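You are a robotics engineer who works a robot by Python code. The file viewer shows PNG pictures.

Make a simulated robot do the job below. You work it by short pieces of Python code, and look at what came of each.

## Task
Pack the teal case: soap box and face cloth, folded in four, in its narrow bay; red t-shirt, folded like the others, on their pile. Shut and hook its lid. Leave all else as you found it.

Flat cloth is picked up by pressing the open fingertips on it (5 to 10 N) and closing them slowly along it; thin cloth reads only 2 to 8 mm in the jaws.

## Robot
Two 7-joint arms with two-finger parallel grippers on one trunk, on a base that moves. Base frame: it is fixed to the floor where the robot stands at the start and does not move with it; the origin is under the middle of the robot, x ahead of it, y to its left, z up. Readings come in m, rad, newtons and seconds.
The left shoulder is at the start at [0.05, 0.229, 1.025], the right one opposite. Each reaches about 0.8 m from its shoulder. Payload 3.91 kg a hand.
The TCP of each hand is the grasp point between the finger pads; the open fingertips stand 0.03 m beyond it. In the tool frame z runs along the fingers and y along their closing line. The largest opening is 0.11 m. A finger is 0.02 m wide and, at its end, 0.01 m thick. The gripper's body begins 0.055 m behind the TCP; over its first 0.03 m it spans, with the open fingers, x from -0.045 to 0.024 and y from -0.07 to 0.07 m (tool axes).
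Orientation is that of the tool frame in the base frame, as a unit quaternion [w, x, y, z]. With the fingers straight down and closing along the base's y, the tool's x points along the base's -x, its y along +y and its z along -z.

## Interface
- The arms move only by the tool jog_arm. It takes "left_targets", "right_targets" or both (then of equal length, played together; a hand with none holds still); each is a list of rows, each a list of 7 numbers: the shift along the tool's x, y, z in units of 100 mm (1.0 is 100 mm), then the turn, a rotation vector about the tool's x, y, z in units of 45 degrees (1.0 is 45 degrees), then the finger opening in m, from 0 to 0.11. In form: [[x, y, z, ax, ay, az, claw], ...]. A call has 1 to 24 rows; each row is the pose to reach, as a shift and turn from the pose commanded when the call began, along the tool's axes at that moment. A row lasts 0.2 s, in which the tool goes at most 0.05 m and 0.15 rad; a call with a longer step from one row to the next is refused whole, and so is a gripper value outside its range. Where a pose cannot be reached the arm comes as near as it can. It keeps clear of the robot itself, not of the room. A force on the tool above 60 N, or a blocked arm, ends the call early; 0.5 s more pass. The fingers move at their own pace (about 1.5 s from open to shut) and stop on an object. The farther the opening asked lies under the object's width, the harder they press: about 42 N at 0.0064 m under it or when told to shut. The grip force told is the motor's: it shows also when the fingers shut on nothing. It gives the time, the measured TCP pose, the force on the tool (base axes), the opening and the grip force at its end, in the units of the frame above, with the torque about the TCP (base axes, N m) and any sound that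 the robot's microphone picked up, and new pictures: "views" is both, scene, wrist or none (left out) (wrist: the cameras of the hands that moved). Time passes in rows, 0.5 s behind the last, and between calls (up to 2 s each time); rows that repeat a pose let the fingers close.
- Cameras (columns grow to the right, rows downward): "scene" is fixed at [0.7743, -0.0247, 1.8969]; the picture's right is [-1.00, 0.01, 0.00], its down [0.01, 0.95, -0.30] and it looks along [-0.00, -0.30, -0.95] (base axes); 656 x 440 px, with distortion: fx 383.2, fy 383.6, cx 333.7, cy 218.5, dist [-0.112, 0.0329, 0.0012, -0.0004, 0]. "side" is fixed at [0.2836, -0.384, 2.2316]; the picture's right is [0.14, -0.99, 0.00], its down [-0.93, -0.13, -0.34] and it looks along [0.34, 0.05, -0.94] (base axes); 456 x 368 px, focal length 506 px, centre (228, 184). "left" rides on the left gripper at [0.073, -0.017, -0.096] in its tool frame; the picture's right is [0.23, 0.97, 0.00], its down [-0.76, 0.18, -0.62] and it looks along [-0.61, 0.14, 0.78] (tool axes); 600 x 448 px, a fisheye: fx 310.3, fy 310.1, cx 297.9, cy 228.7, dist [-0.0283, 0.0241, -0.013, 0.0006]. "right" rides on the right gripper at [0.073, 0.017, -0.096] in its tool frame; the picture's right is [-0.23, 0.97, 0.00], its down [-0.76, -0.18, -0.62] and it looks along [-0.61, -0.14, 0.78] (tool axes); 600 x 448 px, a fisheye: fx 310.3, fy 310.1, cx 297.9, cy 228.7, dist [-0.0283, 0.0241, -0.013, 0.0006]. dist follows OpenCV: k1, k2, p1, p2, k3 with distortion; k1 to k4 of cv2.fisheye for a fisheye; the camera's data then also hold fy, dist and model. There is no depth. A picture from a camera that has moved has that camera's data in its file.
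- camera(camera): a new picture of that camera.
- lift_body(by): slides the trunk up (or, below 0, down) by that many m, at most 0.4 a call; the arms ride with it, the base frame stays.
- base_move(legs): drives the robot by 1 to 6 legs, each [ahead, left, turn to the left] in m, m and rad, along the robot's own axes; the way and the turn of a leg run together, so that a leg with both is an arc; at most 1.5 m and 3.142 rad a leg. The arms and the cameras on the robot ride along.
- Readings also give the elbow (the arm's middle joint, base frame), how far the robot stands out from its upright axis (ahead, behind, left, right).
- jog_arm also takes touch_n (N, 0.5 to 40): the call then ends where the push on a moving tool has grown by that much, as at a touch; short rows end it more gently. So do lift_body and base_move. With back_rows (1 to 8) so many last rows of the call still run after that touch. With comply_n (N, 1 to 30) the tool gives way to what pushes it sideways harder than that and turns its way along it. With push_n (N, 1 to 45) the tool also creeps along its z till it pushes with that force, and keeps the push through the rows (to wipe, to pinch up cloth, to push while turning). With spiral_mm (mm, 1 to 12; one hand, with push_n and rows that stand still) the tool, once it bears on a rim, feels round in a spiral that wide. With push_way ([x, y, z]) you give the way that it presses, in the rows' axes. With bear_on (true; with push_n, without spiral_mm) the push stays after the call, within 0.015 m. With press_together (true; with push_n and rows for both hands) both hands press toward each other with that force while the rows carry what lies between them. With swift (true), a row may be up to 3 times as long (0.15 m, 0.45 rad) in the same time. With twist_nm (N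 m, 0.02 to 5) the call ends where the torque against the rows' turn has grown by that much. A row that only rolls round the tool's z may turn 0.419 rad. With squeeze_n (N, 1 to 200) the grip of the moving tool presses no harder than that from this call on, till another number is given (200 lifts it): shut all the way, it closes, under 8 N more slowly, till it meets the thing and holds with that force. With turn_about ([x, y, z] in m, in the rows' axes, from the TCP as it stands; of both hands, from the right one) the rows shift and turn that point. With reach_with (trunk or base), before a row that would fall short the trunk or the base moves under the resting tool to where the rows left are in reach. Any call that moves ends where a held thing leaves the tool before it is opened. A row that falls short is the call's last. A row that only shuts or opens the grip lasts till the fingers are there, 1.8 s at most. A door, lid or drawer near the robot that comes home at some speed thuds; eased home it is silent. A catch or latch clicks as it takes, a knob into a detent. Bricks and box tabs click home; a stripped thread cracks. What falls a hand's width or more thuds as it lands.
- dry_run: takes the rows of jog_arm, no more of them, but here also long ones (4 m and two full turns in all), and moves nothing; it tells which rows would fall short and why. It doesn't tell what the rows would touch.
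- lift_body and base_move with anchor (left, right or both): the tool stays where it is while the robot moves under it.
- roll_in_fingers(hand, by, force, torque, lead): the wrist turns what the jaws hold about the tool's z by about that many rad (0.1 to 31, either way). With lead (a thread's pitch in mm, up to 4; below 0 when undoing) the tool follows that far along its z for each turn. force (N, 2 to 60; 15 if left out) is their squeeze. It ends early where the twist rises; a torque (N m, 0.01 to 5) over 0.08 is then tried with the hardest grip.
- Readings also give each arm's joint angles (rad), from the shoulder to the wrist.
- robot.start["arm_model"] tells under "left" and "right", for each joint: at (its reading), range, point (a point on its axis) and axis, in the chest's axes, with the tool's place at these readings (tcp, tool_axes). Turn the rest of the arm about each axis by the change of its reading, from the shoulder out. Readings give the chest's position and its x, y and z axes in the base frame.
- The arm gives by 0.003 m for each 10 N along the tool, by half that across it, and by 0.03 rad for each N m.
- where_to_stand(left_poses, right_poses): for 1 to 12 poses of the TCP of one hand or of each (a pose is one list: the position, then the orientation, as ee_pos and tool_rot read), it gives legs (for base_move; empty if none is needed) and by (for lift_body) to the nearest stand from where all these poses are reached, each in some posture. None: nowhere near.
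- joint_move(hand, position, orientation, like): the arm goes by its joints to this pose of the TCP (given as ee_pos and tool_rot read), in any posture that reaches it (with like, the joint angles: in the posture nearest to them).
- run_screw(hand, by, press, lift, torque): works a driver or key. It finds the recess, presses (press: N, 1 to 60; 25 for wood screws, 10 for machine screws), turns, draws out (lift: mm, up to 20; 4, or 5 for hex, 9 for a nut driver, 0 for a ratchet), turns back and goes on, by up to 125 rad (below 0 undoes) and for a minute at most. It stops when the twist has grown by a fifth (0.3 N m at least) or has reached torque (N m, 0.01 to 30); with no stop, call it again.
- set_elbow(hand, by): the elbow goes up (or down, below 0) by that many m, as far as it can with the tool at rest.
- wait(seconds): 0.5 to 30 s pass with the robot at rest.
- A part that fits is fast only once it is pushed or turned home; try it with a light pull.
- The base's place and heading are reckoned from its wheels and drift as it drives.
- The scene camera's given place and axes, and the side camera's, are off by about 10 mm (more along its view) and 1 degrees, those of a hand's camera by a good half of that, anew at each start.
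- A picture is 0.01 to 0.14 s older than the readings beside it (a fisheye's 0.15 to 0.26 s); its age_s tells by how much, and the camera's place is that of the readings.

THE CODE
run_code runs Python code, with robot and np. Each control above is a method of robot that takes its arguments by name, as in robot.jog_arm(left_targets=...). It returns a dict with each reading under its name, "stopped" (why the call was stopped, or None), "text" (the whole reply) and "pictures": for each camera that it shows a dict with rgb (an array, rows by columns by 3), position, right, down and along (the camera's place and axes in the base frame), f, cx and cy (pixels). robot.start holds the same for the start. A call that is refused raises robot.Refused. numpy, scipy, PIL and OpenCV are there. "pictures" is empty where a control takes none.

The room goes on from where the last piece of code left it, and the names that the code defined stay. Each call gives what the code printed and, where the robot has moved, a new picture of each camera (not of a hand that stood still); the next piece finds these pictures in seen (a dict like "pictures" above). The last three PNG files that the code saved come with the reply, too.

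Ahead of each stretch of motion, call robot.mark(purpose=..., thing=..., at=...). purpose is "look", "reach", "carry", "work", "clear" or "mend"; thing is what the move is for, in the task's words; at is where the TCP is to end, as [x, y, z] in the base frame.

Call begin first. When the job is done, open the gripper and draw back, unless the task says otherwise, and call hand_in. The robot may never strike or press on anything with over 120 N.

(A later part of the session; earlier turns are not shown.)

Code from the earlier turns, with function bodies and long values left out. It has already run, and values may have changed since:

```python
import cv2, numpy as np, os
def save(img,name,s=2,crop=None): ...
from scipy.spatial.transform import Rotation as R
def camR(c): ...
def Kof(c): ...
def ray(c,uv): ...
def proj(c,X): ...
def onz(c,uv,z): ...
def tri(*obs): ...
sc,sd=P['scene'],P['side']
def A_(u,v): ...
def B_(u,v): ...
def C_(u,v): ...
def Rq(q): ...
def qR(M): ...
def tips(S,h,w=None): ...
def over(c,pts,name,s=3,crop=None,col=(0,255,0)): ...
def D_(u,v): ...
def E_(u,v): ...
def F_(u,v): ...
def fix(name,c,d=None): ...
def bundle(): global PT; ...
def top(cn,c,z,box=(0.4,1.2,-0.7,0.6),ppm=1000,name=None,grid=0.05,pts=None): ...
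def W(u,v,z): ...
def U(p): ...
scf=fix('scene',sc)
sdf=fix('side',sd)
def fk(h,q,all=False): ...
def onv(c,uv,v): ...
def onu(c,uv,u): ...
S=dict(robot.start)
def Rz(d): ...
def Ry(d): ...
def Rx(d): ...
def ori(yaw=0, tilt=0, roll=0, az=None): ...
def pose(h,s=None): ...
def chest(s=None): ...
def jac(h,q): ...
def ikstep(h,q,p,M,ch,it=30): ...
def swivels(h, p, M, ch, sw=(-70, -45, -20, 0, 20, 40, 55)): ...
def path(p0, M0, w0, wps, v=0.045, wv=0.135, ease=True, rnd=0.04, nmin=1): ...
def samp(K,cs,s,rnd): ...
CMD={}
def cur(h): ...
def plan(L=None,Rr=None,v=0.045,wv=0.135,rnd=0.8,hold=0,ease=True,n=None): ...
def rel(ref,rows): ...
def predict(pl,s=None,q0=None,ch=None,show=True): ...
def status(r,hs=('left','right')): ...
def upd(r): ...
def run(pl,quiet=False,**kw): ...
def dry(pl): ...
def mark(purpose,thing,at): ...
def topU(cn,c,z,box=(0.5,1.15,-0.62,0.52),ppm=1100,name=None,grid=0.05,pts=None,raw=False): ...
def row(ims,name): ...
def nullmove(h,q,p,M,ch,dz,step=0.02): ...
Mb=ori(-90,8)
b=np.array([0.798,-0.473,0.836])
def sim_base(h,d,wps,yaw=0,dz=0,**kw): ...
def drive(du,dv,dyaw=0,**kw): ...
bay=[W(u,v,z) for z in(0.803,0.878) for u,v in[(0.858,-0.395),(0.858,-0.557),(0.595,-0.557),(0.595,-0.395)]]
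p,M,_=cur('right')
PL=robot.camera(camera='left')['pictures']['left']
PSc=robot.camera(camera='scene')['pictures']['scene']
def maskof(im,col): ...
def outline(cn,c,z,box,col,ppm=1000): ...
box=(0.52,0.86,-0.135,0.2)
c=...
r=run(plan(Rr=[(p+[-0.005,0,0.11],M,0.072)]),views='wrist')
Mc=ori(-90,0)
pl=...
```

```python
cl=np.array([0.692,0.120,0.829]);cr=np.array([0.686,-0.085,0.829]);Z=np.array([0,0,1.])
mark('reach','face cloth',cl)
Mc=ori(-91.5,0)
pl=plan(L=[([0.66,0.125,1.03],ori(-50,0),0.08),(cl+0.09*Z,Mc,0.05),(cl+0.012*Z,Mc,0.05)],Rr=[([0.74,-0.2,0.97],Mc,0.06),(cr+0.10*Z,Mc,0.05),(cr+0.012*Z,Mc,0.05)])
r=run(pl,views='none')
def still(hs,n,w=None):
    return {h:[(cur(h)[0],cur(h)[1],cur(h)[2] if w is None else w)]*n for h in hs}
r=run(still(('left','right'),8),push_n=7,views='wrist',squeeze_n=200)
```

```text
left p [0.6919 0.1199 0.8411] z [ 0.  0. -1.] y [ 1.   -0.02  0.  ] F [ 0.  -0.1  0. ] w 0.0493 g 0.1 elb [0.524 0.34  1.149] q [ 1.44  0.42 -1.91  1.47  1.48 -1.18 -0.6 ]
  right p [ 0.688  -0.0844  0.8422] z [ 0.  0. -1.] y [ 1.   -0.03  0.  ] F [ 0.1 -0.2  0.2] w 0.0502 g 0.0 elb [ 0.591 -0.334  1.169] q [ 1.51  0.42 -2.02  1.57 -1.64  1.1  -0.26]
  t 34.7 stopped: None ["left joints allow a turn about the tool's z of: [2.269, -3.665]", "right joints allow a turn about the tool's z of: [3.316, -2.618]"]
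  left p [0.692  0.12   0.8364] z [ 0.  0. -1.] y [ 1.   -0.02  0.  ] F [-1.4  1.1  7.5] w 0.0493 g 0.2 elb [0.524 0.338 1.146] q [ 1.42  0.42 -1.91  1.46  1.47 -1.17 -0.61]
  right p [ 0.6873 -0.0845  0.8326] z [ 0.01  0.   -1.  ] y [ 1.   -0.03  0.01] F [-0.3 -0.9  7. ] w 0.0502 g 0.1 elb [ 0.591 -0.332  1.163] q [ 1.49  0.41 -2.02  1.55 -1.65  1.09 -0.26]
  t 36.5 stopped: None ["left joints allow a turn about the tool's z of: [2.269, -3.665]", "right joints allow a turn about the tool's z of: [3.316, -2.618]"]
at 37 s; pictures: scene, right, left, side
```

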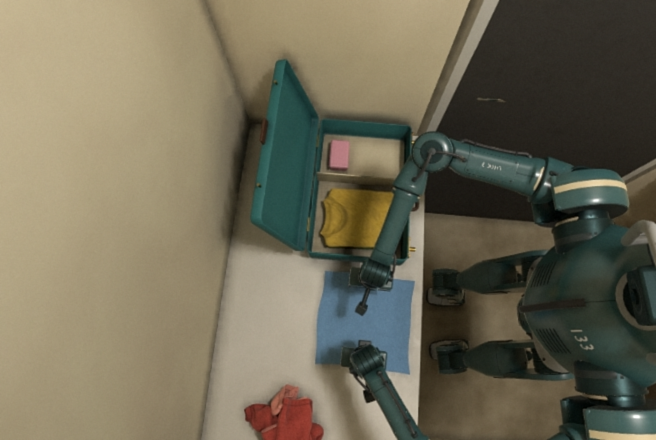

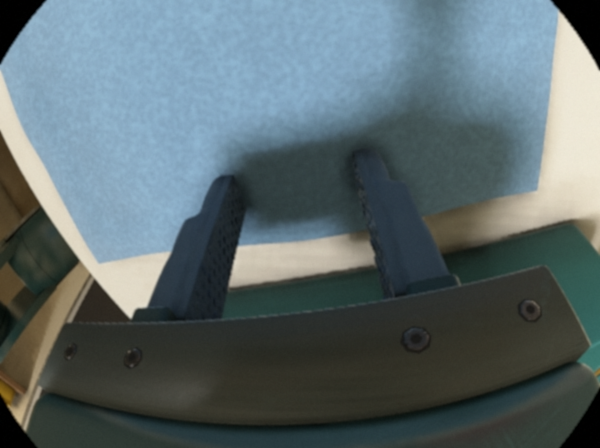

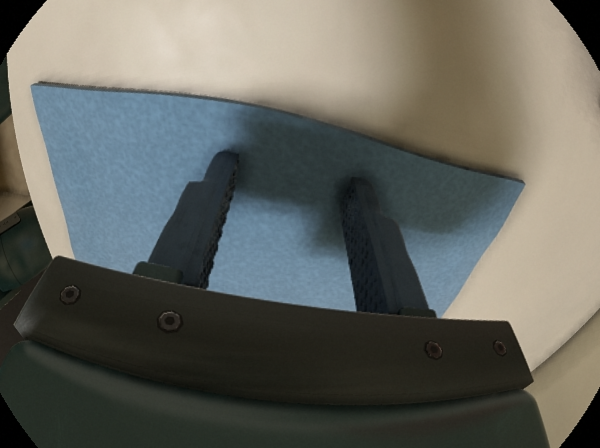

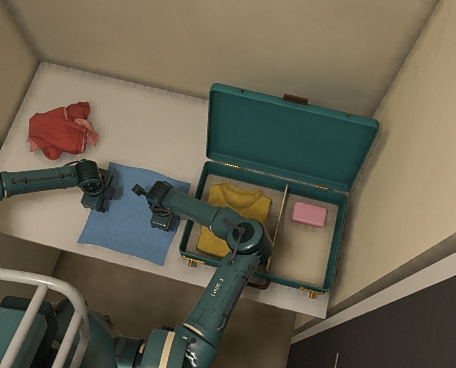

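```python
def closing(hs,n=10,w1=0.0,pre=0,post=2):
    return {h:[(cur(h)[0],cur(h)[1],w) for w in [cur(h)[2]]*pre+list(np.linspace(cur(h)[2],w1,n+1)[1:])+[w1]*post] for h in hs}
r=run(closing(('left','right')),push_n=7,views='wrist')
```

```text
left p [0.6927 0.1187 0.8368] z [ 0.01 -0.   -1.  ] y [ 1.   -0.02  0.01] F [ 0.4 -2.1  8. ] w 0.0062 g 16.6 elb [0.523 0.339 1.145] q [ 1.42  0.42 -1.9   1.46  1.46 -1.16 -0.61]
  right p [ 0.6887 -0.0836  0.8327] z [ 0.01  0.01 -1.  ] y [ 1.   -0.03  0.01] F [1.1 1.2 6.5] w 0.007 g 18.1 elb [ 0.59  -0.333  1.162] q [ 1.49  0.41 -2.02  1.55 -1.65  1.08 -0.27]
  t 48.5 stopped: None ["left joints allow a turn about the tool's z of: [2.269, -3.665]", "right joints allow a turn about the tool's z of: [3.316, -2.618]"]
at 49 s; pictures: scene, right, left, side
```

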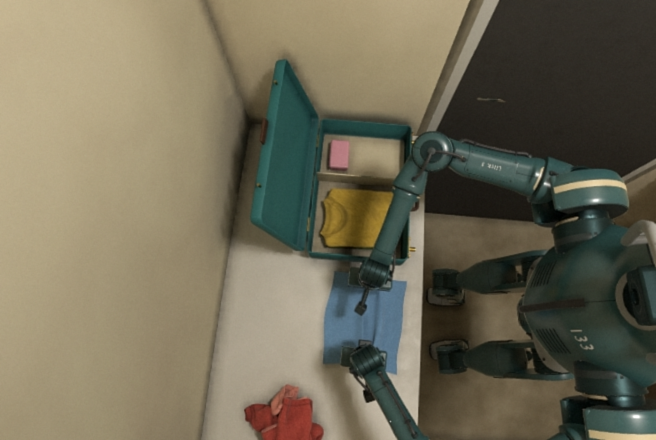

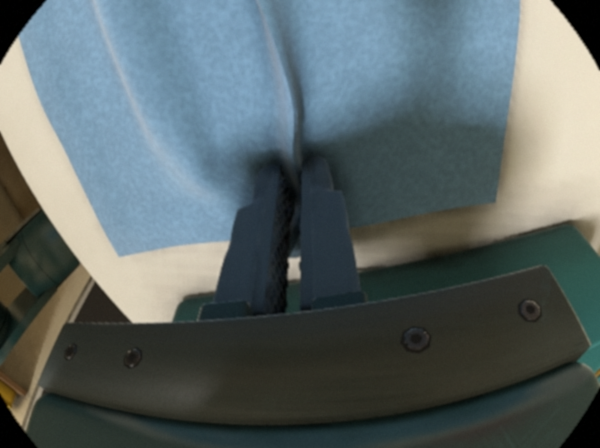

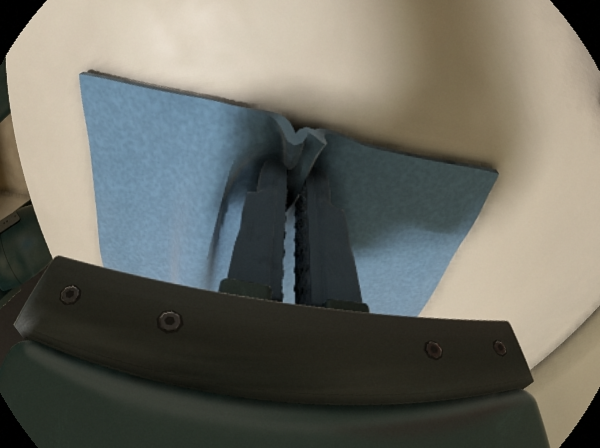

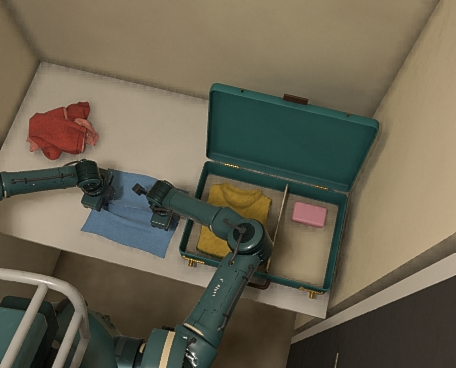

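```python
pL,pR=cur('left')[0],cur('right')[0]
mark('work','face cloth',pL+[0.05,0.02,0.16])
d=np.array([0.05,0.02,0.16])
r=run(plan(L=[(pL+[0,0,0.06],Mc,0),(pL+d,Mc,0)],Rr=[(pR+[0,0,0.06],Mc,0),(pR+d+[0,0,0.004],Mc,0)],v=0.025),views='wrist')
```

```text
left p [0.7434 0.1396 0.9922] z [-0.01  0.   -1.  ] y [ 1.   -0.03 -0.01] F [-0.  -0.8 -0.4] w 0.0048 g 42.0 elb [0.526 0.342 1.218] q [ 1.66  0.44 -1.76  1.36  1.68 -1.45 -0.79]
  right p [ 0.739  -0.0638  0.993 ] z [-0.01 -0.   -1.  ] y [ 1.   -0.02 -0.01] F [-0.2  0.6  0. ] w 0.0053 g 9.9 elb [ 0.593 -0.32   1.237] q [ 1.73  0.37 -1.85  1.43 -1.38  1.38 -0.43]
  t 50.8 stopped: None ["left joints allow a turn about the tool's z of: [2.094, -3.84]", "right joints allow a turn about the tool's z of: [3.491, -2.443]"]
at 51 s; pictures: scene, right, left, side
```

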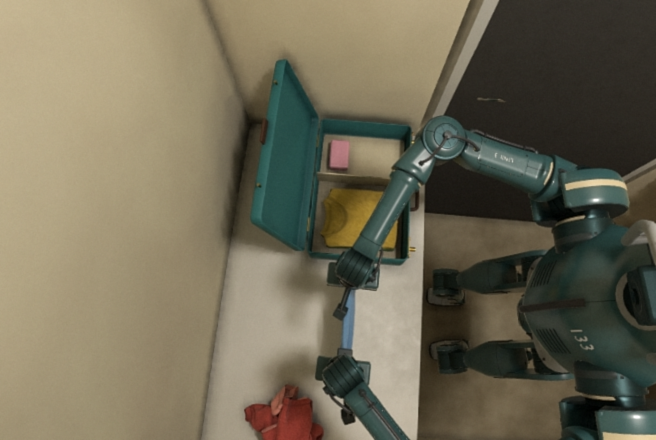

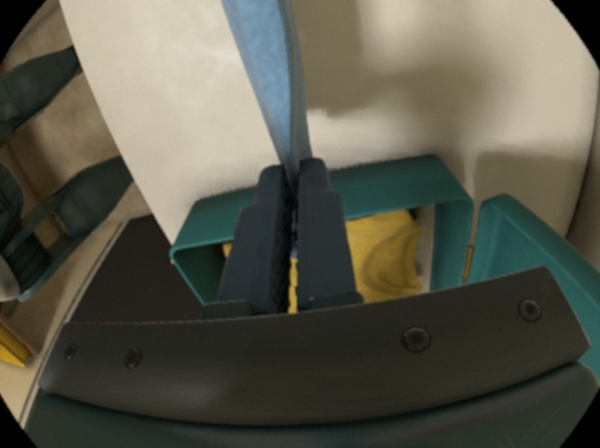

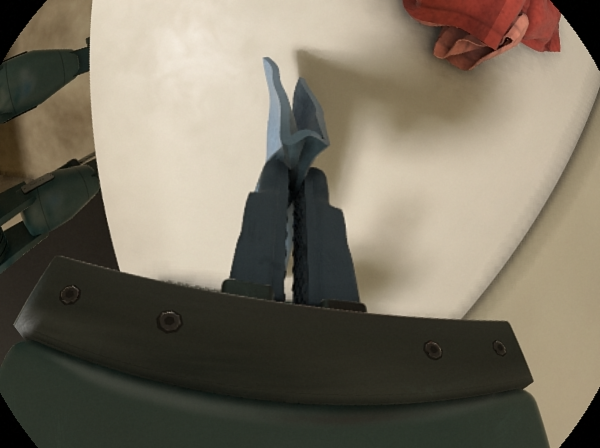

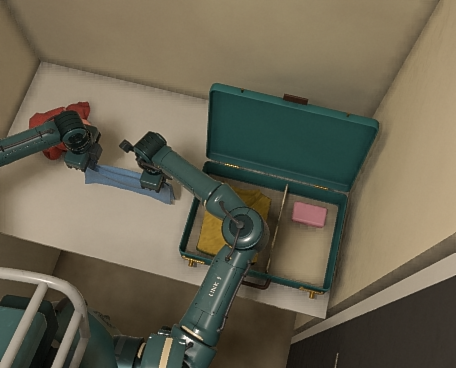

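```python
def cur(h):
    p,M=pose(h)
    if h in CMD:
        cp,cM,cw=CMD[h]
        if cp is not None and np.linalg.norm(cp-p)<0.003 and R.from_matrix(cM@M.T).magnitude()<0.02: return cp,cM,cw
        F=U(S[h+'_force']);z=M[:,2];fz=F@z
        if np.linalg.norm(F)>2.5: p=p-0.00055*fz*z-0.00025*(F-fz*z)
        return p,M,cw
    return p,M,S[h+'_width']
pL,pR=cur('left')[0],cur('right')[0]
eL=np.array([0.605,pL[1],0.848]);eR=np.array([0.601,pR[1],0.845])
mark('work','face cloth',eL)
Mt=ori(-91.5,15,az=0)
pl=plan(L=[(pL+[-0.015,0,-0.04],Mc,0),(eL,Mt,0)],Rr=[(pR+[-0.015,0,-0.044],Mc,0),(eR,Mt,0)],v=0.02);predict(pl)
r=run(pl,views='wrist')
```

```text
left pred n=12 err 0.0001 elbow v[0.344 0.403] zmin 1.16 end [0.482 0.403 1.156] q [ 1.44  0.67 -2.01  2.04  0.94 -1.13 -0.11] margin [1.32 0.84 0.56 0.48 1.19 0.57 2.22]
right pred n=12 err 0.0001 elbow v[-0.335 -0.321] zmin 1.18 end [ 0.595 -0.321  1.178] q [ 1.54  0.37 -2.13  2.   -2.14  1.15  0.39] margin [1.25 0.77 0.43 0.51 0.72 0.64 2.58]
  left p [0.6043 0.1393 0.8486] z [ 0.26 -0.01 -0.97] y [ 0.97 -0.03  0.26] F [ 0.4 -1.8  0.5] w 0.0048 g 42.0 elb [0.48  0.404 1.154] q [ 1.44  0.68 -2.    2.04  0.95 -1.13 -0.12]
  right p [ 0.6014 -0.0637  0.8448] z [ 0.26  0.   -0.97] y [ 0.97 -0.03  0.26] F [0.2 2.  0.6] w 0.0053 g 10.3 elb [ 0.594 -0.323  1.176] q [ 1.54  0.38 -2.12  2.   -2.14  1.15  0.38]
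  t 54.4 stopped: None ["left joints allow a turn about the tool's z of: [3.142, -4.363]", "right joints allow a turn about the tool's z of: [3.491, -3.665]"]
at 54 s; pictures: scene, right, left, side
```

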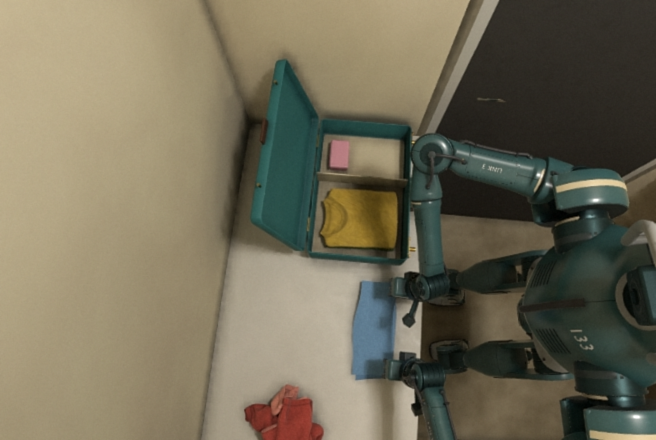

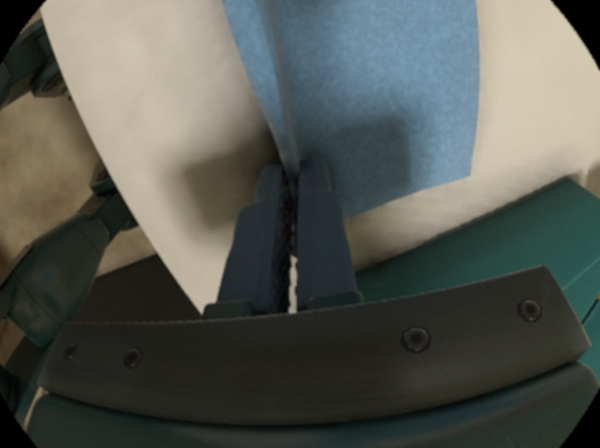

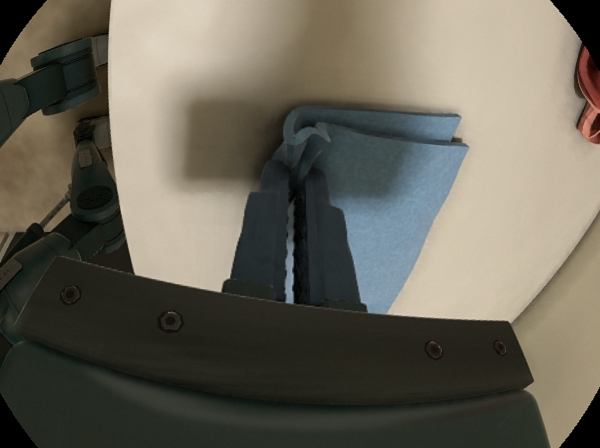

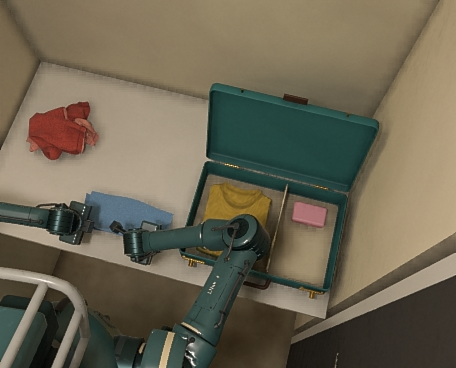

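```python
pL,pR=cur('left')[0],cur('right')[0]
mark('clear','face cloth',[0.645,0.035,0.93])
r=run(plan(L=[(pL+[-0.008,0,0.004],None,0.04)],Rr=[(pR+[-0.008,0,0.004],None,0.04)],n=3,ease=False),quiet=True)
pl=plan(L=[(pL+[-0.008,0,0.06],None,0.045),([0.74,0.24,1.06],ori(-25,5),0.06)],Rr=[(pR+[-0.008,0,0.06],None,0.045),([0.645,0.035,0.94],ori(0,0),0.06)]);predict(pl)
```

```text
left pred n=15 err 0.0002 elbow v[0.411 0.428] zmin 1.17 end [0.474 0.412 1.239] q [ 1.76  0.71 -1.69  1.46  1.69 -1.51  0.21] margin [1.21 1.1  0.59 0.37 1.17 0.5  2.79]
right pred n=15 err 0.0002 elbow v[-0.330 -0.247] zmin 1.19 end [ 0.601 -0.247  1.226] q [ 1.69  0.13 -1.93  1.57 -1.44  1.23 -1.66] margin [1.24 0.53 0.47 0.41 0.77 0.77 1.35]
at 55 s; pictures: scene, right, left, side
```

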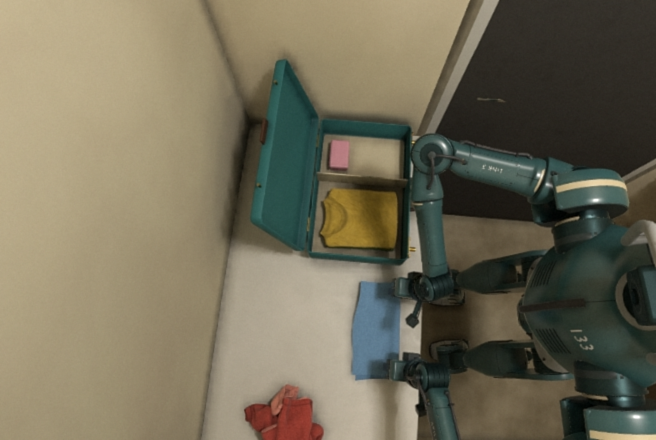

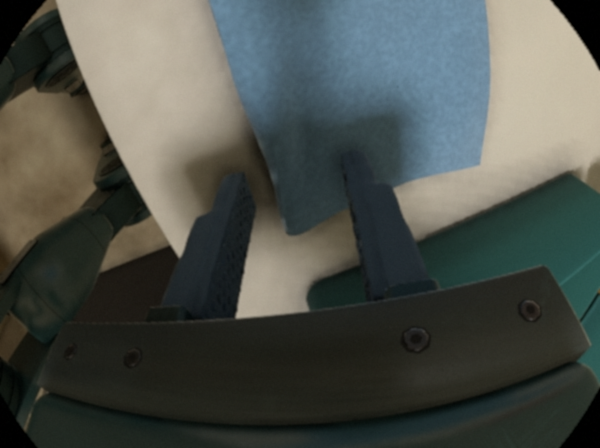

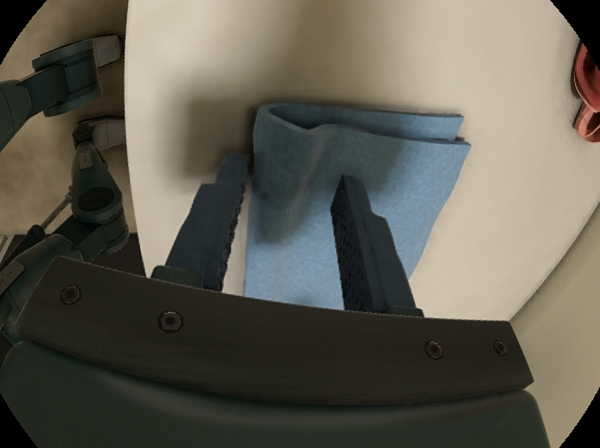

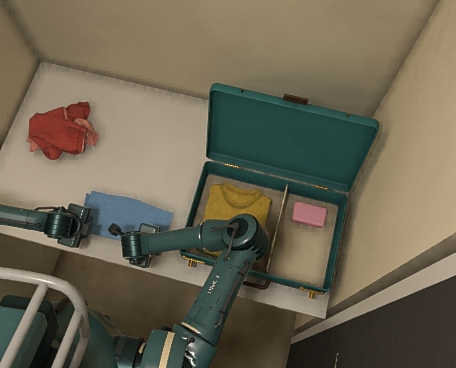

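```python
pl=plan(L=[(pL+[0.0,0,0.05],ori(-91.5,4,az=0),0.045),([0.70,0.17,1.0],ori(-60,0),0.05),([0.76,0.23,1.08],ori(-20,0),0.06)],Rr=[(pR+[0,0,0.05],ori(-91.5,4,az=0),0.045),([0.63,-0.02,0.94],ori(-45,0),0.055),([0.645,0.035,0.94],ori(0,0),0.06)]);predict(pl)
r=run(pl,views='wrist')
box=(0.52,0.80,-0.14,0.22)
row([topU('right',r['pictures']['right'],0.805,box,1900,grid=0.02),topU('scene',robot.camera(camera='scene')['pictures']['scene'],0.805,box,1900,grid=0.02)],'a.png')
```

```text
left pred n=15 err 0.0002 elbow v[0.377 0.406] zmin 1.17 end [0.498 0.377 1.259] q [ 1.82  0.57 -1.75  1.26  1.78 -1.59  0.23] margin [1.15 0.97 0.59 0.46 1.08 0.41 2.68]
right pred n=15 err 0.0001 elbow v[-0.336 -0.250] zmin 1.19 end [ 0.602 -0.25   1.215] q [ 1.65  0.14 -1.88  1.57 -1.48  1.28 -1.65] margin [1.27 0.55 0.48 0.49 0.85 0.73 1.35]
  left p [0.7598 0.2301 1.0799] z [-0. -0. -1.] y [ 0.34  0.94 -0.  ] F [ 0.1 -0.2 -0.1] w 0.0587 g 0.1 elb [0.498 0.377 1.26 ] q [ 1.82  0.57 -1.76  1.25  1.79 -1.59  0.22]
  right p [0.6454 0.0352 0.9395] z [ 0.01  0.   -1.  ] y [0. 1. 0.] F [ 0.2 -0.2 -0.2] w 0.0587 g 0.0 elb [ 0.602 -0.251  1.212] q [ 1.64  0.15 -1.86  1.57 -1.51  1.29 -1.65]
  t 58.9 stopped: None ["left joints allow a turn about the tool's z of: [3.142, -2.793]", "right joints allow a turn about the tool's z of: [4.712, -1.222]"]
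at 59 s; pictures: scene, right, left, side, a.png
```

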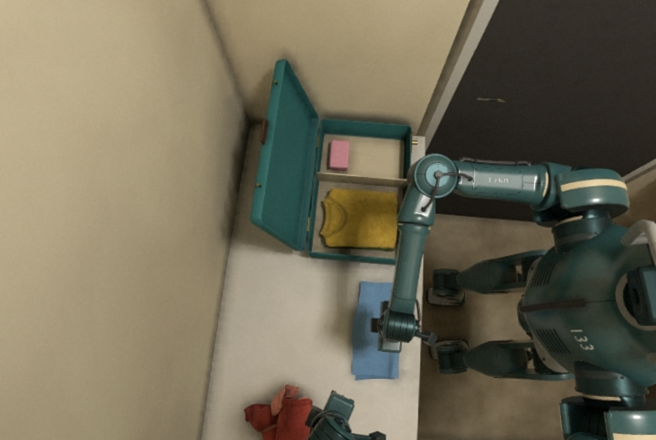

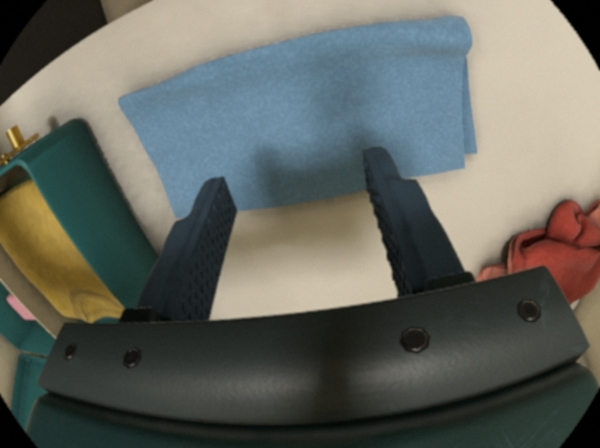

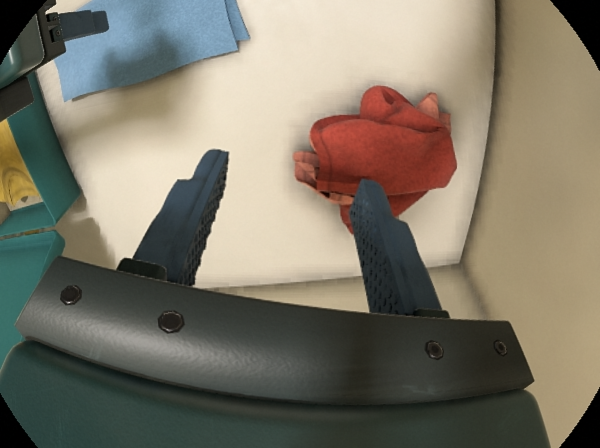

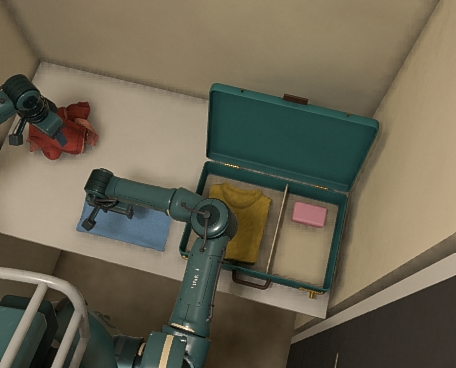

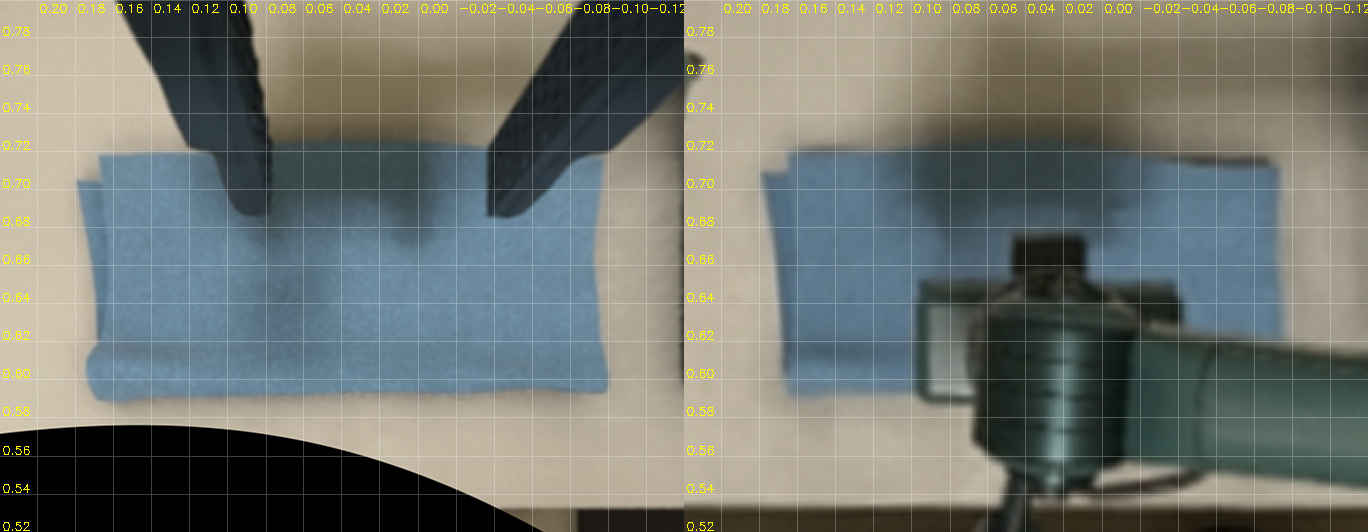

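```python
c2=np.array([0.658,0.037,0.845]);M0=ori(0,0)
mark('reach','face cloth',c2-0.01*Z)
r=run(plan(Rr=[(c2,M0,0.06)],v=0.035),quiet=True)
r=run(still(('right',),7),push_n=8)
r=run(closing(('right',),n=5,post=1),push_n=8,views='wrist')
```

```text
right p [0.6584 0.0367 0.8356] z [ 0.01 -0.   -1.  ] y [-0.  1. -0.] F [-0.8 -1.5  7.6] w 0.0587 g 0.0 elb [ 0.599 -0.229  1.153] q [ 1.46  0.07 -1.99  1.37 -1.61  1.14 -1.71]
  t 61.7 stopped: None ["right joints allow a turn about the tool's z of: [4.712, -1.222]"]
  right p [0.6588 0.0375 0.836 ] z [ 0.  0. -1.] y [-0.  1.  0.] F [0.7 0.4 8.2] w 0.0086 g 39.8 elb [ 0.599 -0.229  1.152] q [ 1.46  0.07 -1.98  1.37 -1.61  1.14 -1.72]
  t 64.7 stopped: None ["right joints allow a turn about the tool's z of: [4.712, -1.222]"]
at 65 s; pictures: scene, right, side
```

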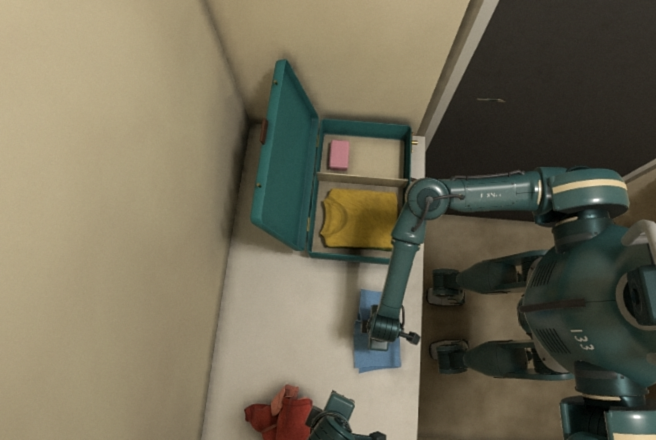

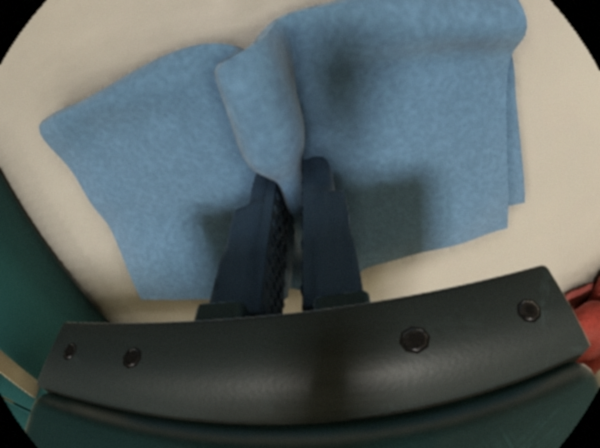

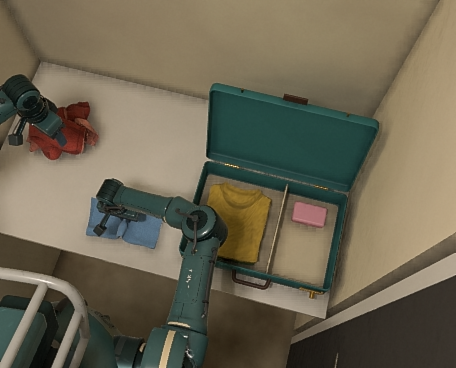

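```python
p=cur('right')[0]
mark('work','face cloth',[0.68,0.0,1.06])
r=run(plan(Rr=[(p+[0,0,0.10],M0,0),([0.68,0.0,1.06],M0,0)],v=0.025),views='both')
PLc=robot.camera(camera='left')['pictures']['left']
save(PLc['rgb'],'a.png',3,(0,0,300,260))
```

```text
right p [ 0.6791 -0.0001  1.0609] z [-0. -0. -1.] y [-0.  1. -0.] F [0.2 0.  0.1] w 0.0079 g 37.5 elb [ 0.591 -0.286  1.272] q [ 1.83  0.26 -1.74  1.54 -1.31  1.48 -1.8 ]
  t 67.3 stopped: None ["right joints allow a turn about the tool's z of: [5.236, -1.222]"]
at 68 s; pictures: scene, right, side, a.png
```

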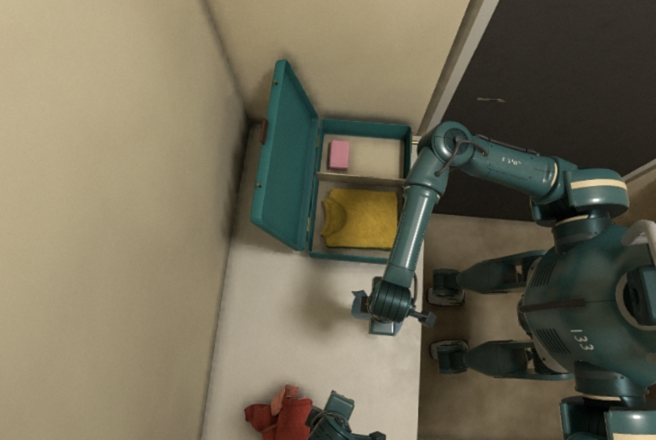

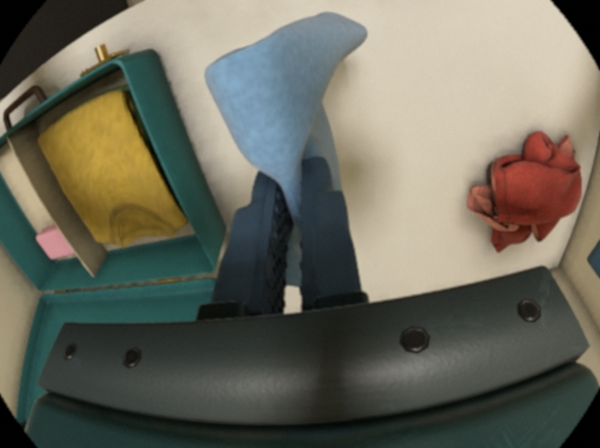

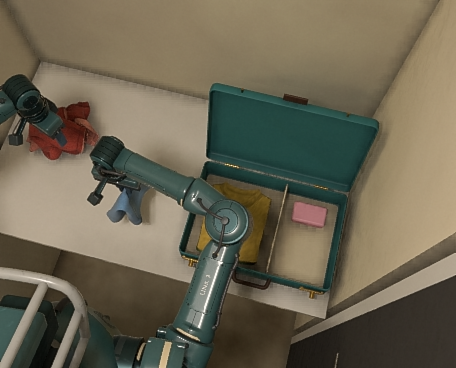

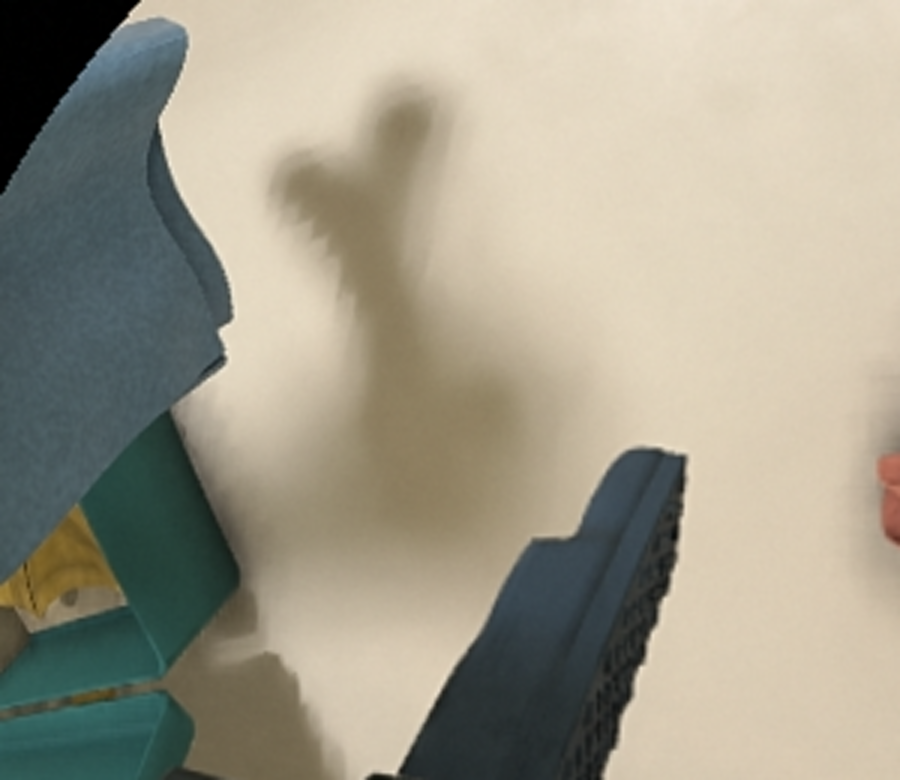

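```python
vb=-0.474
wps=[([0.57,-0.30,1.06],ori(-65,0),0),([0.562,vb,1.04],ori(-90,0),0),([0.565,vb,1.0],ori(-90,0),0),([0.64,vb,0.972],ori(-90,0),0),([0.70,vb,0.905],ori(-90,0),0),([0.735,vb,0.856],ori(-90,0),0)]
for d,yw in(([-0.10,0.02],0),([-0.14,0.02],0),([-0.14,0.03],-10),([-0.10,0.04],-20),([-0.06,0.05],-30)):
    print(d,yw);sim_base('right',d,wps,yaw=yw)
    e=U(S['left_elbow'])-chest()[0];print('   left elbow v',(Rz(yw)@e)[1]+chest()[0][1]+d[1])
```

```text
[-0.1, 0.02] 0
right pred n=20 err 0.0006 elbow v[-0.534 -0.300] zmin 1.12 end [ 0.468 -0.356  1.12 ] q [ 1.31  0.55 -1.94  0.13 -1.1   1.29 -1.93] margin [0.95 0.77 0.51 0.1  1.34 0.39 1.08]
   left elbow v 0.39736358870009897
[-0.14, 0.02] 0
right pred n=20 err 0.0292 elbow v[-0.520 -0.298] zmin 1.12 end [ 0.433 -0.34   1.115] q [ 1.34  0.59 -1.94  0.25 -1.11  1.24 -1.85] margin [0.99 0.77 0.55 0.22 1.38 0.43 1.14]
   left elbow v 0.39736358870009897
[-0.14, 0.03] -10
right pred n=19 err 0.0588 elbow v[-0.499 -0.342] zmin 1.13 end [ 0.385 -0.367  1.134] q [ 1.34  0.34 -1.9   0.11 -1.17  1.24 -1.89] margin [1.07 0.74 0.61 0.08 1.47 0.49 1.09]
   left elbow v 0.35306010178921843
[-0.1, 0.04] -20
right pred n=17 err 0.0681 elbow v[-0.490 -0.360] zmin 1.13 end [ 0.384 -0.36   1.131] q [ 1.34  0.17 -1.86  0.09 -1.23  1.27 -1.91] margin [1.1  0.57 0.64 0.06 1.5  0.51 1.07]
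   left elbow v 0.29800556433634456
[-0.06, 0.05] -30
right pred n=16 err 0.0759 elbow v[-0.474 -0.318] zmin 1.12 end [ 0.392 -0.318  1.121] q [ 1.37  0.1  -1.86  0.25 -1.29  1.26 -1.85] margin [1.11 0.5  0.67 0.2  1.51 0.52 1.1 ]
   left elbow v 0.23417662554279883
at 68 s; pictures: none, as the robot has not moved
```

```python
p,M,_=cur('right')
for dz in(0.0,0.08,0.13):
    q=np.array(S['right_joint angles'])
    if dz: q,dd=nullmove('right',q,p,M,chest(),dz);print('elbow up',dd,q.round(2))
    for d,yw in(([0,0],0),([-0.06,0.025],0),([-0.02,0.08],-15),([0.0,0.11],-25)):
        e=U(S['left_elbow'])-chest()[0];print(d,yw,'left elbow v %.3f'%((Rz(yw)@e)[1]+chest()[0][1]+d[1]),end=' ');sim_base('right',d,wps,yaw=yw,q0={'right':q})
```

```text
[0, 0] 0 left elbow v 0.377 right pred n=20 err 0.0001 elbow v[-0.564 -0.321] zmin 1.17 end [ 0.476 -0.505  1.195] q [ 1.64  1.09 -2.21  1.26 -1.34  1.04 -1.38] margin [0.87 0.77 0.35 0.23 1.23 0.24 1.34]
[-0.06, 0.025] 0 left elbow v 0.402 right pred n=20 err 0.0001 elbow v[-0.537 -0.296] zmin 1.17 end [ 0.462 -0.436  1.166] q [ 1.47  0.88 -2.07  0.78 -1.19  1.13 -1.64] margin [0.91 0.77 0.46 0.46 1.29 0.33 1.32]
[-0.02, 0.08] -15 left elbow v 0.372 right pred n=18 err 0.0085 elbow v[-0.489 -0.318] zmin 1.11 end [ 0.48  -0.318  1.115] q [ 1.35  0.43 -1.9   0.23 -1.19  1.27 -1.96] margin [0.99 0.78 0.58 0.19 1.39 0.44 1.04]
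[0.0, 0.11] -25 left elbow v 0.332 right pred n=17 err 0.0341 elbow v[-0.452 -0.297] zmin 1.12 end [ 0.455 -0.297  1.117] q [ 1.36  0.31 -1.87  0.25 -1.25  1.26 -1.98] margin [1.05 0.71 0.63 0.22 1.45 0.49 1.  ]
elbow up 0.08061264366727006 [ 2.13  0.14 -2.15  1.54 -0.95  1.18 -1.95]
[0, 0] 0 left elbow v 0.377 right pred n=20 err 0.0002 elbow v[-0.561 -0.285] zmin 1.10 end [ 0.489 -0.493  1.218] q [ 1.78  1.02 -2.48  1.26 -1.18  0.94 -1.42] margin [0.2  0.63 0.02 0.23 1.11 0.04 1.18]
[-0.06, 0.025] 0 left elbow v 0.402 right pred n=20 err 0.0002 elbow v[-0.537 -0.261] zmin 1.18 end [ 0.473 -0.425  1.185] q [ 1.58  0.82 -2.37  0.78 -0.94  1.05 -1.69] margin [0.3  0.64 0.02 0.46 1.27 0.31 1.16]
[-0.02, 0.08] -15 left elbow v 0.372 right pred n=18 err 0.0077 elbow v[-0.478 -0.285] zmin 1.11 end [ 0.478 -0.32   1.111] q [ 1.38  0.42 -2.26  0.23 -0.85  1.24 -1.99] margin [0.52 0.64 0.02 0.19 1.58 0.65 1.01]
[0.0, 0.11] -25 left elbow v 0.332 right pred n=17 err 0.0330 elbow v[-0.428 -0.295] zmin 1.11 end [ 0.453 -0.299  1.114] q [ 1.41  0.28 -2.3   0.25 -0.81  1.21 -2.01] margin [0.61 0.64 0.02 0.22 1.78 0.73 0.97]
elbow up 0.1308698112433615 [ 2.35 -0.06 -2.47  1.54 -0.52  0.98 -2.2 ]
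[0, 0] 0 left elbow v 0.377 right pred n=20 err 0.0004 elbow v[-0.561 -0.223] zmin 1.10 end [ 0.489 -0.493  1.218] q [ 1.78  1.02 -2.48  1.26 -1.18  0.94 -1.42] margin [0.2  0.4  0.02 0.23 1.11 0.04 0.89]
[-0.06, 0.025] 0 left elbow v 0.402 right pred n=20 err 0.0002 elbow v[-0.537 -0.199] zmin 1.18 end [ 0.473 -0.425  1.185] q [ 1.58  0.82 -2.37  0.78 -0.94  1.05 -1.69] margin [0.3  0.41 0.02 0.46 1.27 0.31 0.88]
[-0.02, 0.08] -15 left elbow v 0.372 right pred n=18 err 0.0077 elbow v[-0.478 -0.215] zmin 1.11 end [ 0.478 -0.32   1.111] q [ 1.38  0.42 -2.26  0.23 -0.85  1.24 -1.99] margin [0.52 0.42 0.02 0.19 1.58 0.65 0.87]
[0.0, 0.11] -25 left elbow v 0.332 right pred n=17 err 0.0330 elbow v[-0.428 -0.222] zmin 1.11 end [ 0.453 -0.299  1.114] q [ 1.41  0.28 -2.3   0.25 -0.81  1.21 -2.01] margin [0.57 0.42 0.02 0.22 1.78 0.73 0.85]
at 68 s; pictures: none, as the robot has not moved
```

```python
sim_base('right',[0.032,0.105],wps,yaw=-20)
mark('carry','face cloth',wps[-1][0])
r=drive(0.032,0.105,-20)
pl=plan(Rr=wps);predict(pl);dry(pl)
pl=plan(Rr=wps[:2]+[([0.565,vb,1.015],ori(-90,0),0)],v=0.035)
r=run(pl,views='wrist')
```

```text
right pred n=18 err 0.0001 elbow v[-0.468 -0.327] zmin 1.14 end [ 0.471 -0.363  1.14 ] q [ 1.39  0.53 -1.92  0.48 -1.25  1.23 -1.9 ] margin [0.99 0.79 0.58 0.44 1.38 0.43 1.1 ]
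base [0.253 0.073 1.196] head -14.1 None
right pred n=18 err 0.0002 elbow v[-0.470 -0.310] zmin 1.14 end [ 0.47  -0.369  1.142] q [ 1.4   0.55 -1.93  0.52 -1.25  1.22 -1.88] margin [0.98 0.73 0.57 0.48 1.38 0.42 1.12]
right dry: every row is in reach
  right p [ 0.5649 -0.4732  1.0157] z [-0. -0. -1.] y [ 1.  0. -0.] F [-0.1 -0.   0. ] w 0.0075 g 34.8 elb [ 0.265 -0.469  1.222] q [ 1.93  1.31 -1.97  1.63 -1.49  1.51 -1.52]
  t 73.6 stopped: None ["right joints allow a turn about the tool's z of: [4.538, -1.396]"]
at 74 s; pictures: scene, right, left, side
```

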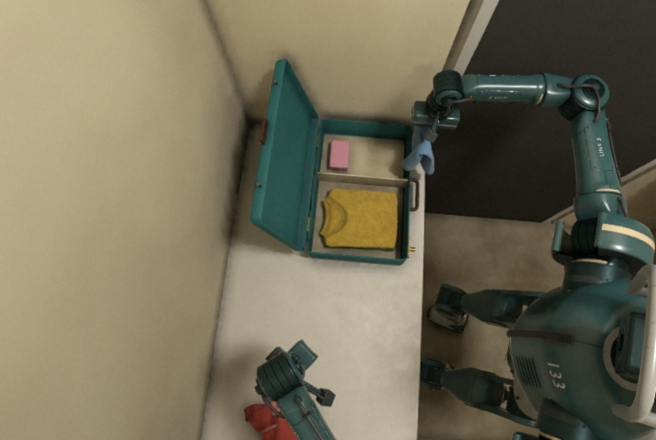

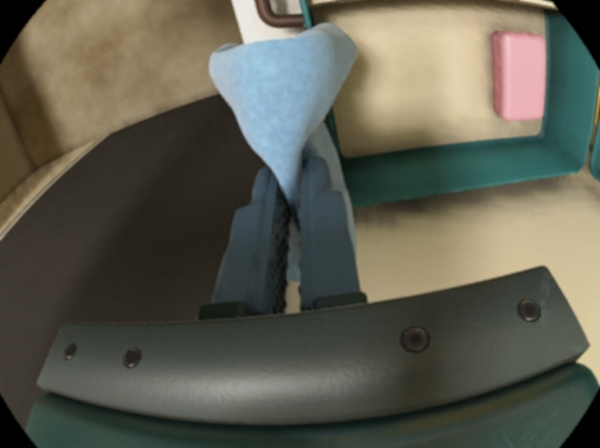

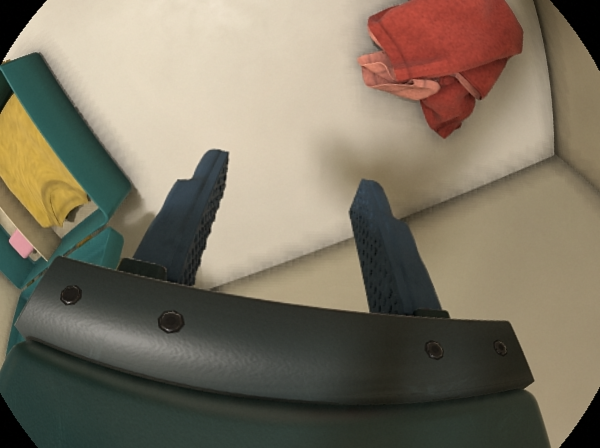

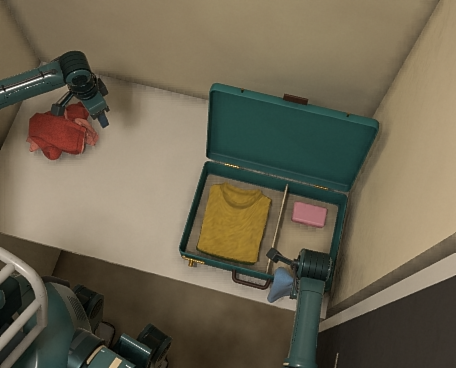

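```python
c=fix('right',r['pictures']['right'])
over(c,bay,'a.png',3,(180,0,600,260))
save(seen['scene']['rgb'],'b.png',8,(370,90,480,200))
save(seen['side']['rgb'],'c.png',8,(240,220,350,330))
print(tri((fix('scene',seen['scene']),(405,169)),(fix('side',seen['side']),(276,269))))
print(U(onz(c,[(341,158),(544,135),(545,12)],0.805)))
```

```text
(array([ 0.5624, -0.4775,  0.8874]), [np.float64(0.0007), np.float64(0.0007)])
[[ 0.5931 -0.5563  0.805 ]
 [ 0.86   -0.5587  0.805 ]
 [ 0.8532 -0.4038  0.805 ]]
at 74 s; pictures: a.png, b.png, c.png
```

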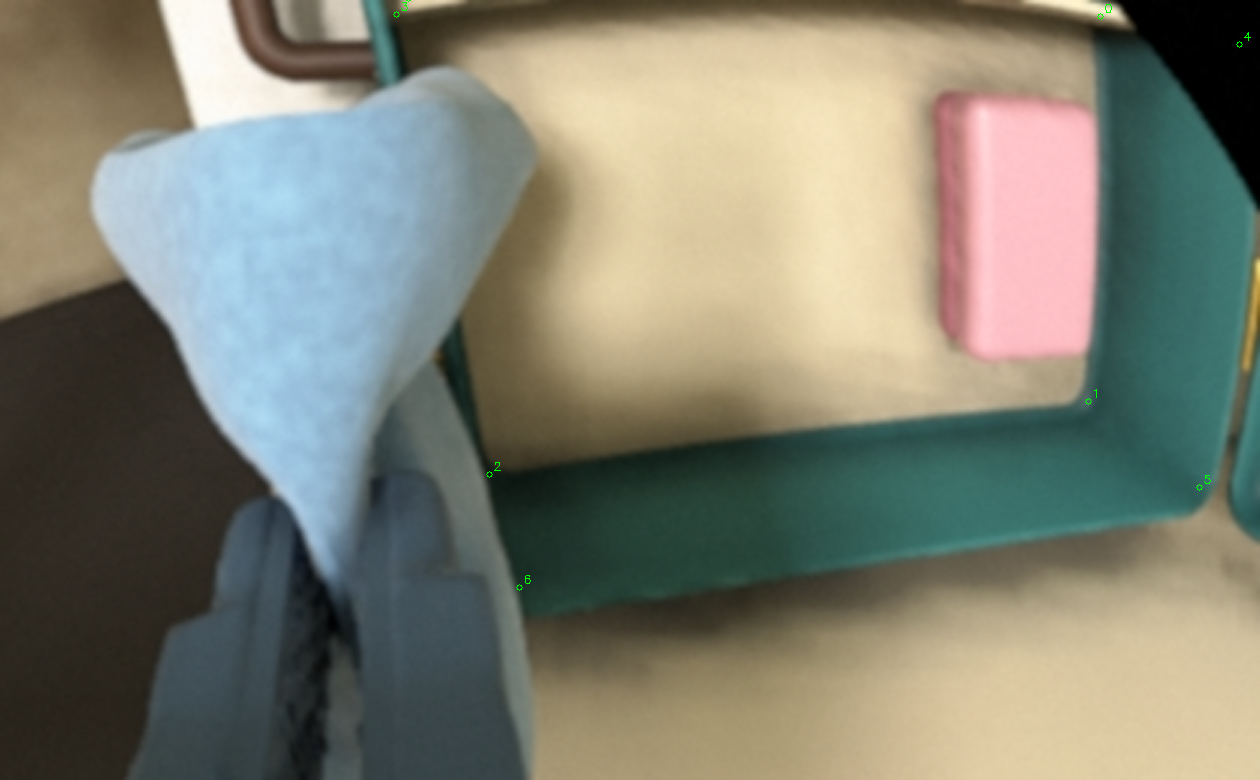

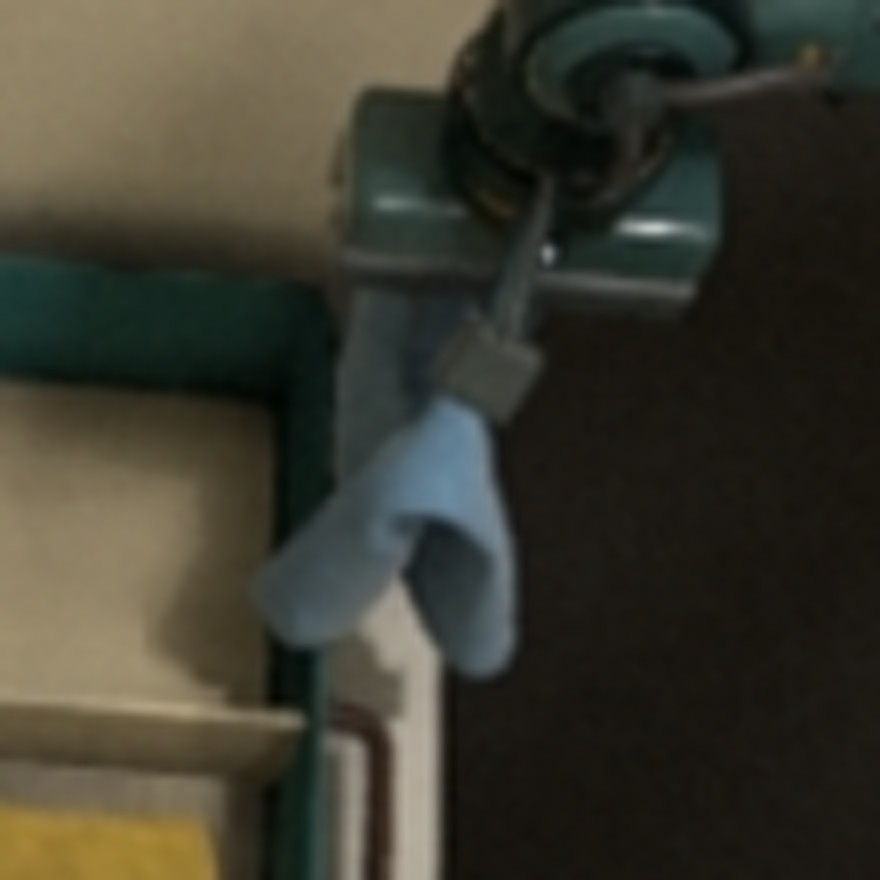

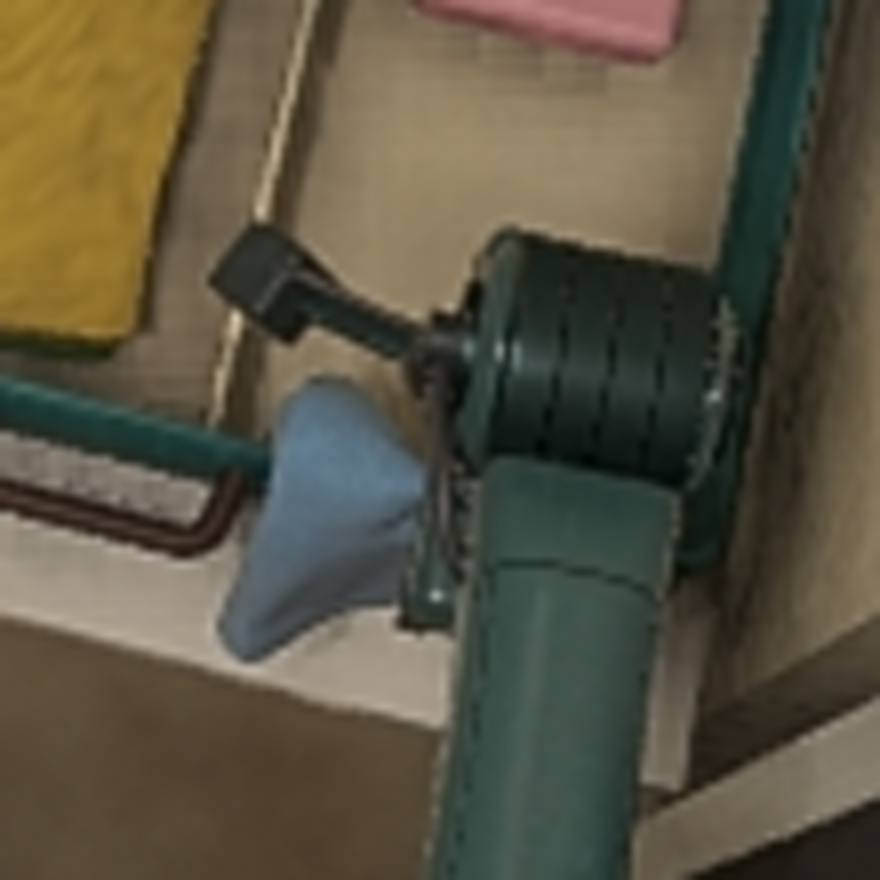

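```python
X,e=tri((scf,(477.2,98.4)),(sdf,(337.3,353.5)));print(U(X),e)
print(onv(scf,[(477.2,98.4),(501,100)],U(X)[1]))
save(sd['rgb'],'a.png',8,(290,300,400,368));save(sc['rgb'],'b.png',8,(450,70,540,130))
```

```text
[ 0.429  -0.5913  1.0135] [np.float64(0.0018), np.float64(0.0018)]
[[ 0.431  -0.5913  1.0155]
 [ 0.3644 -0.5913  1.0191]]
at 74 s; pictures: a.png, b.png
```

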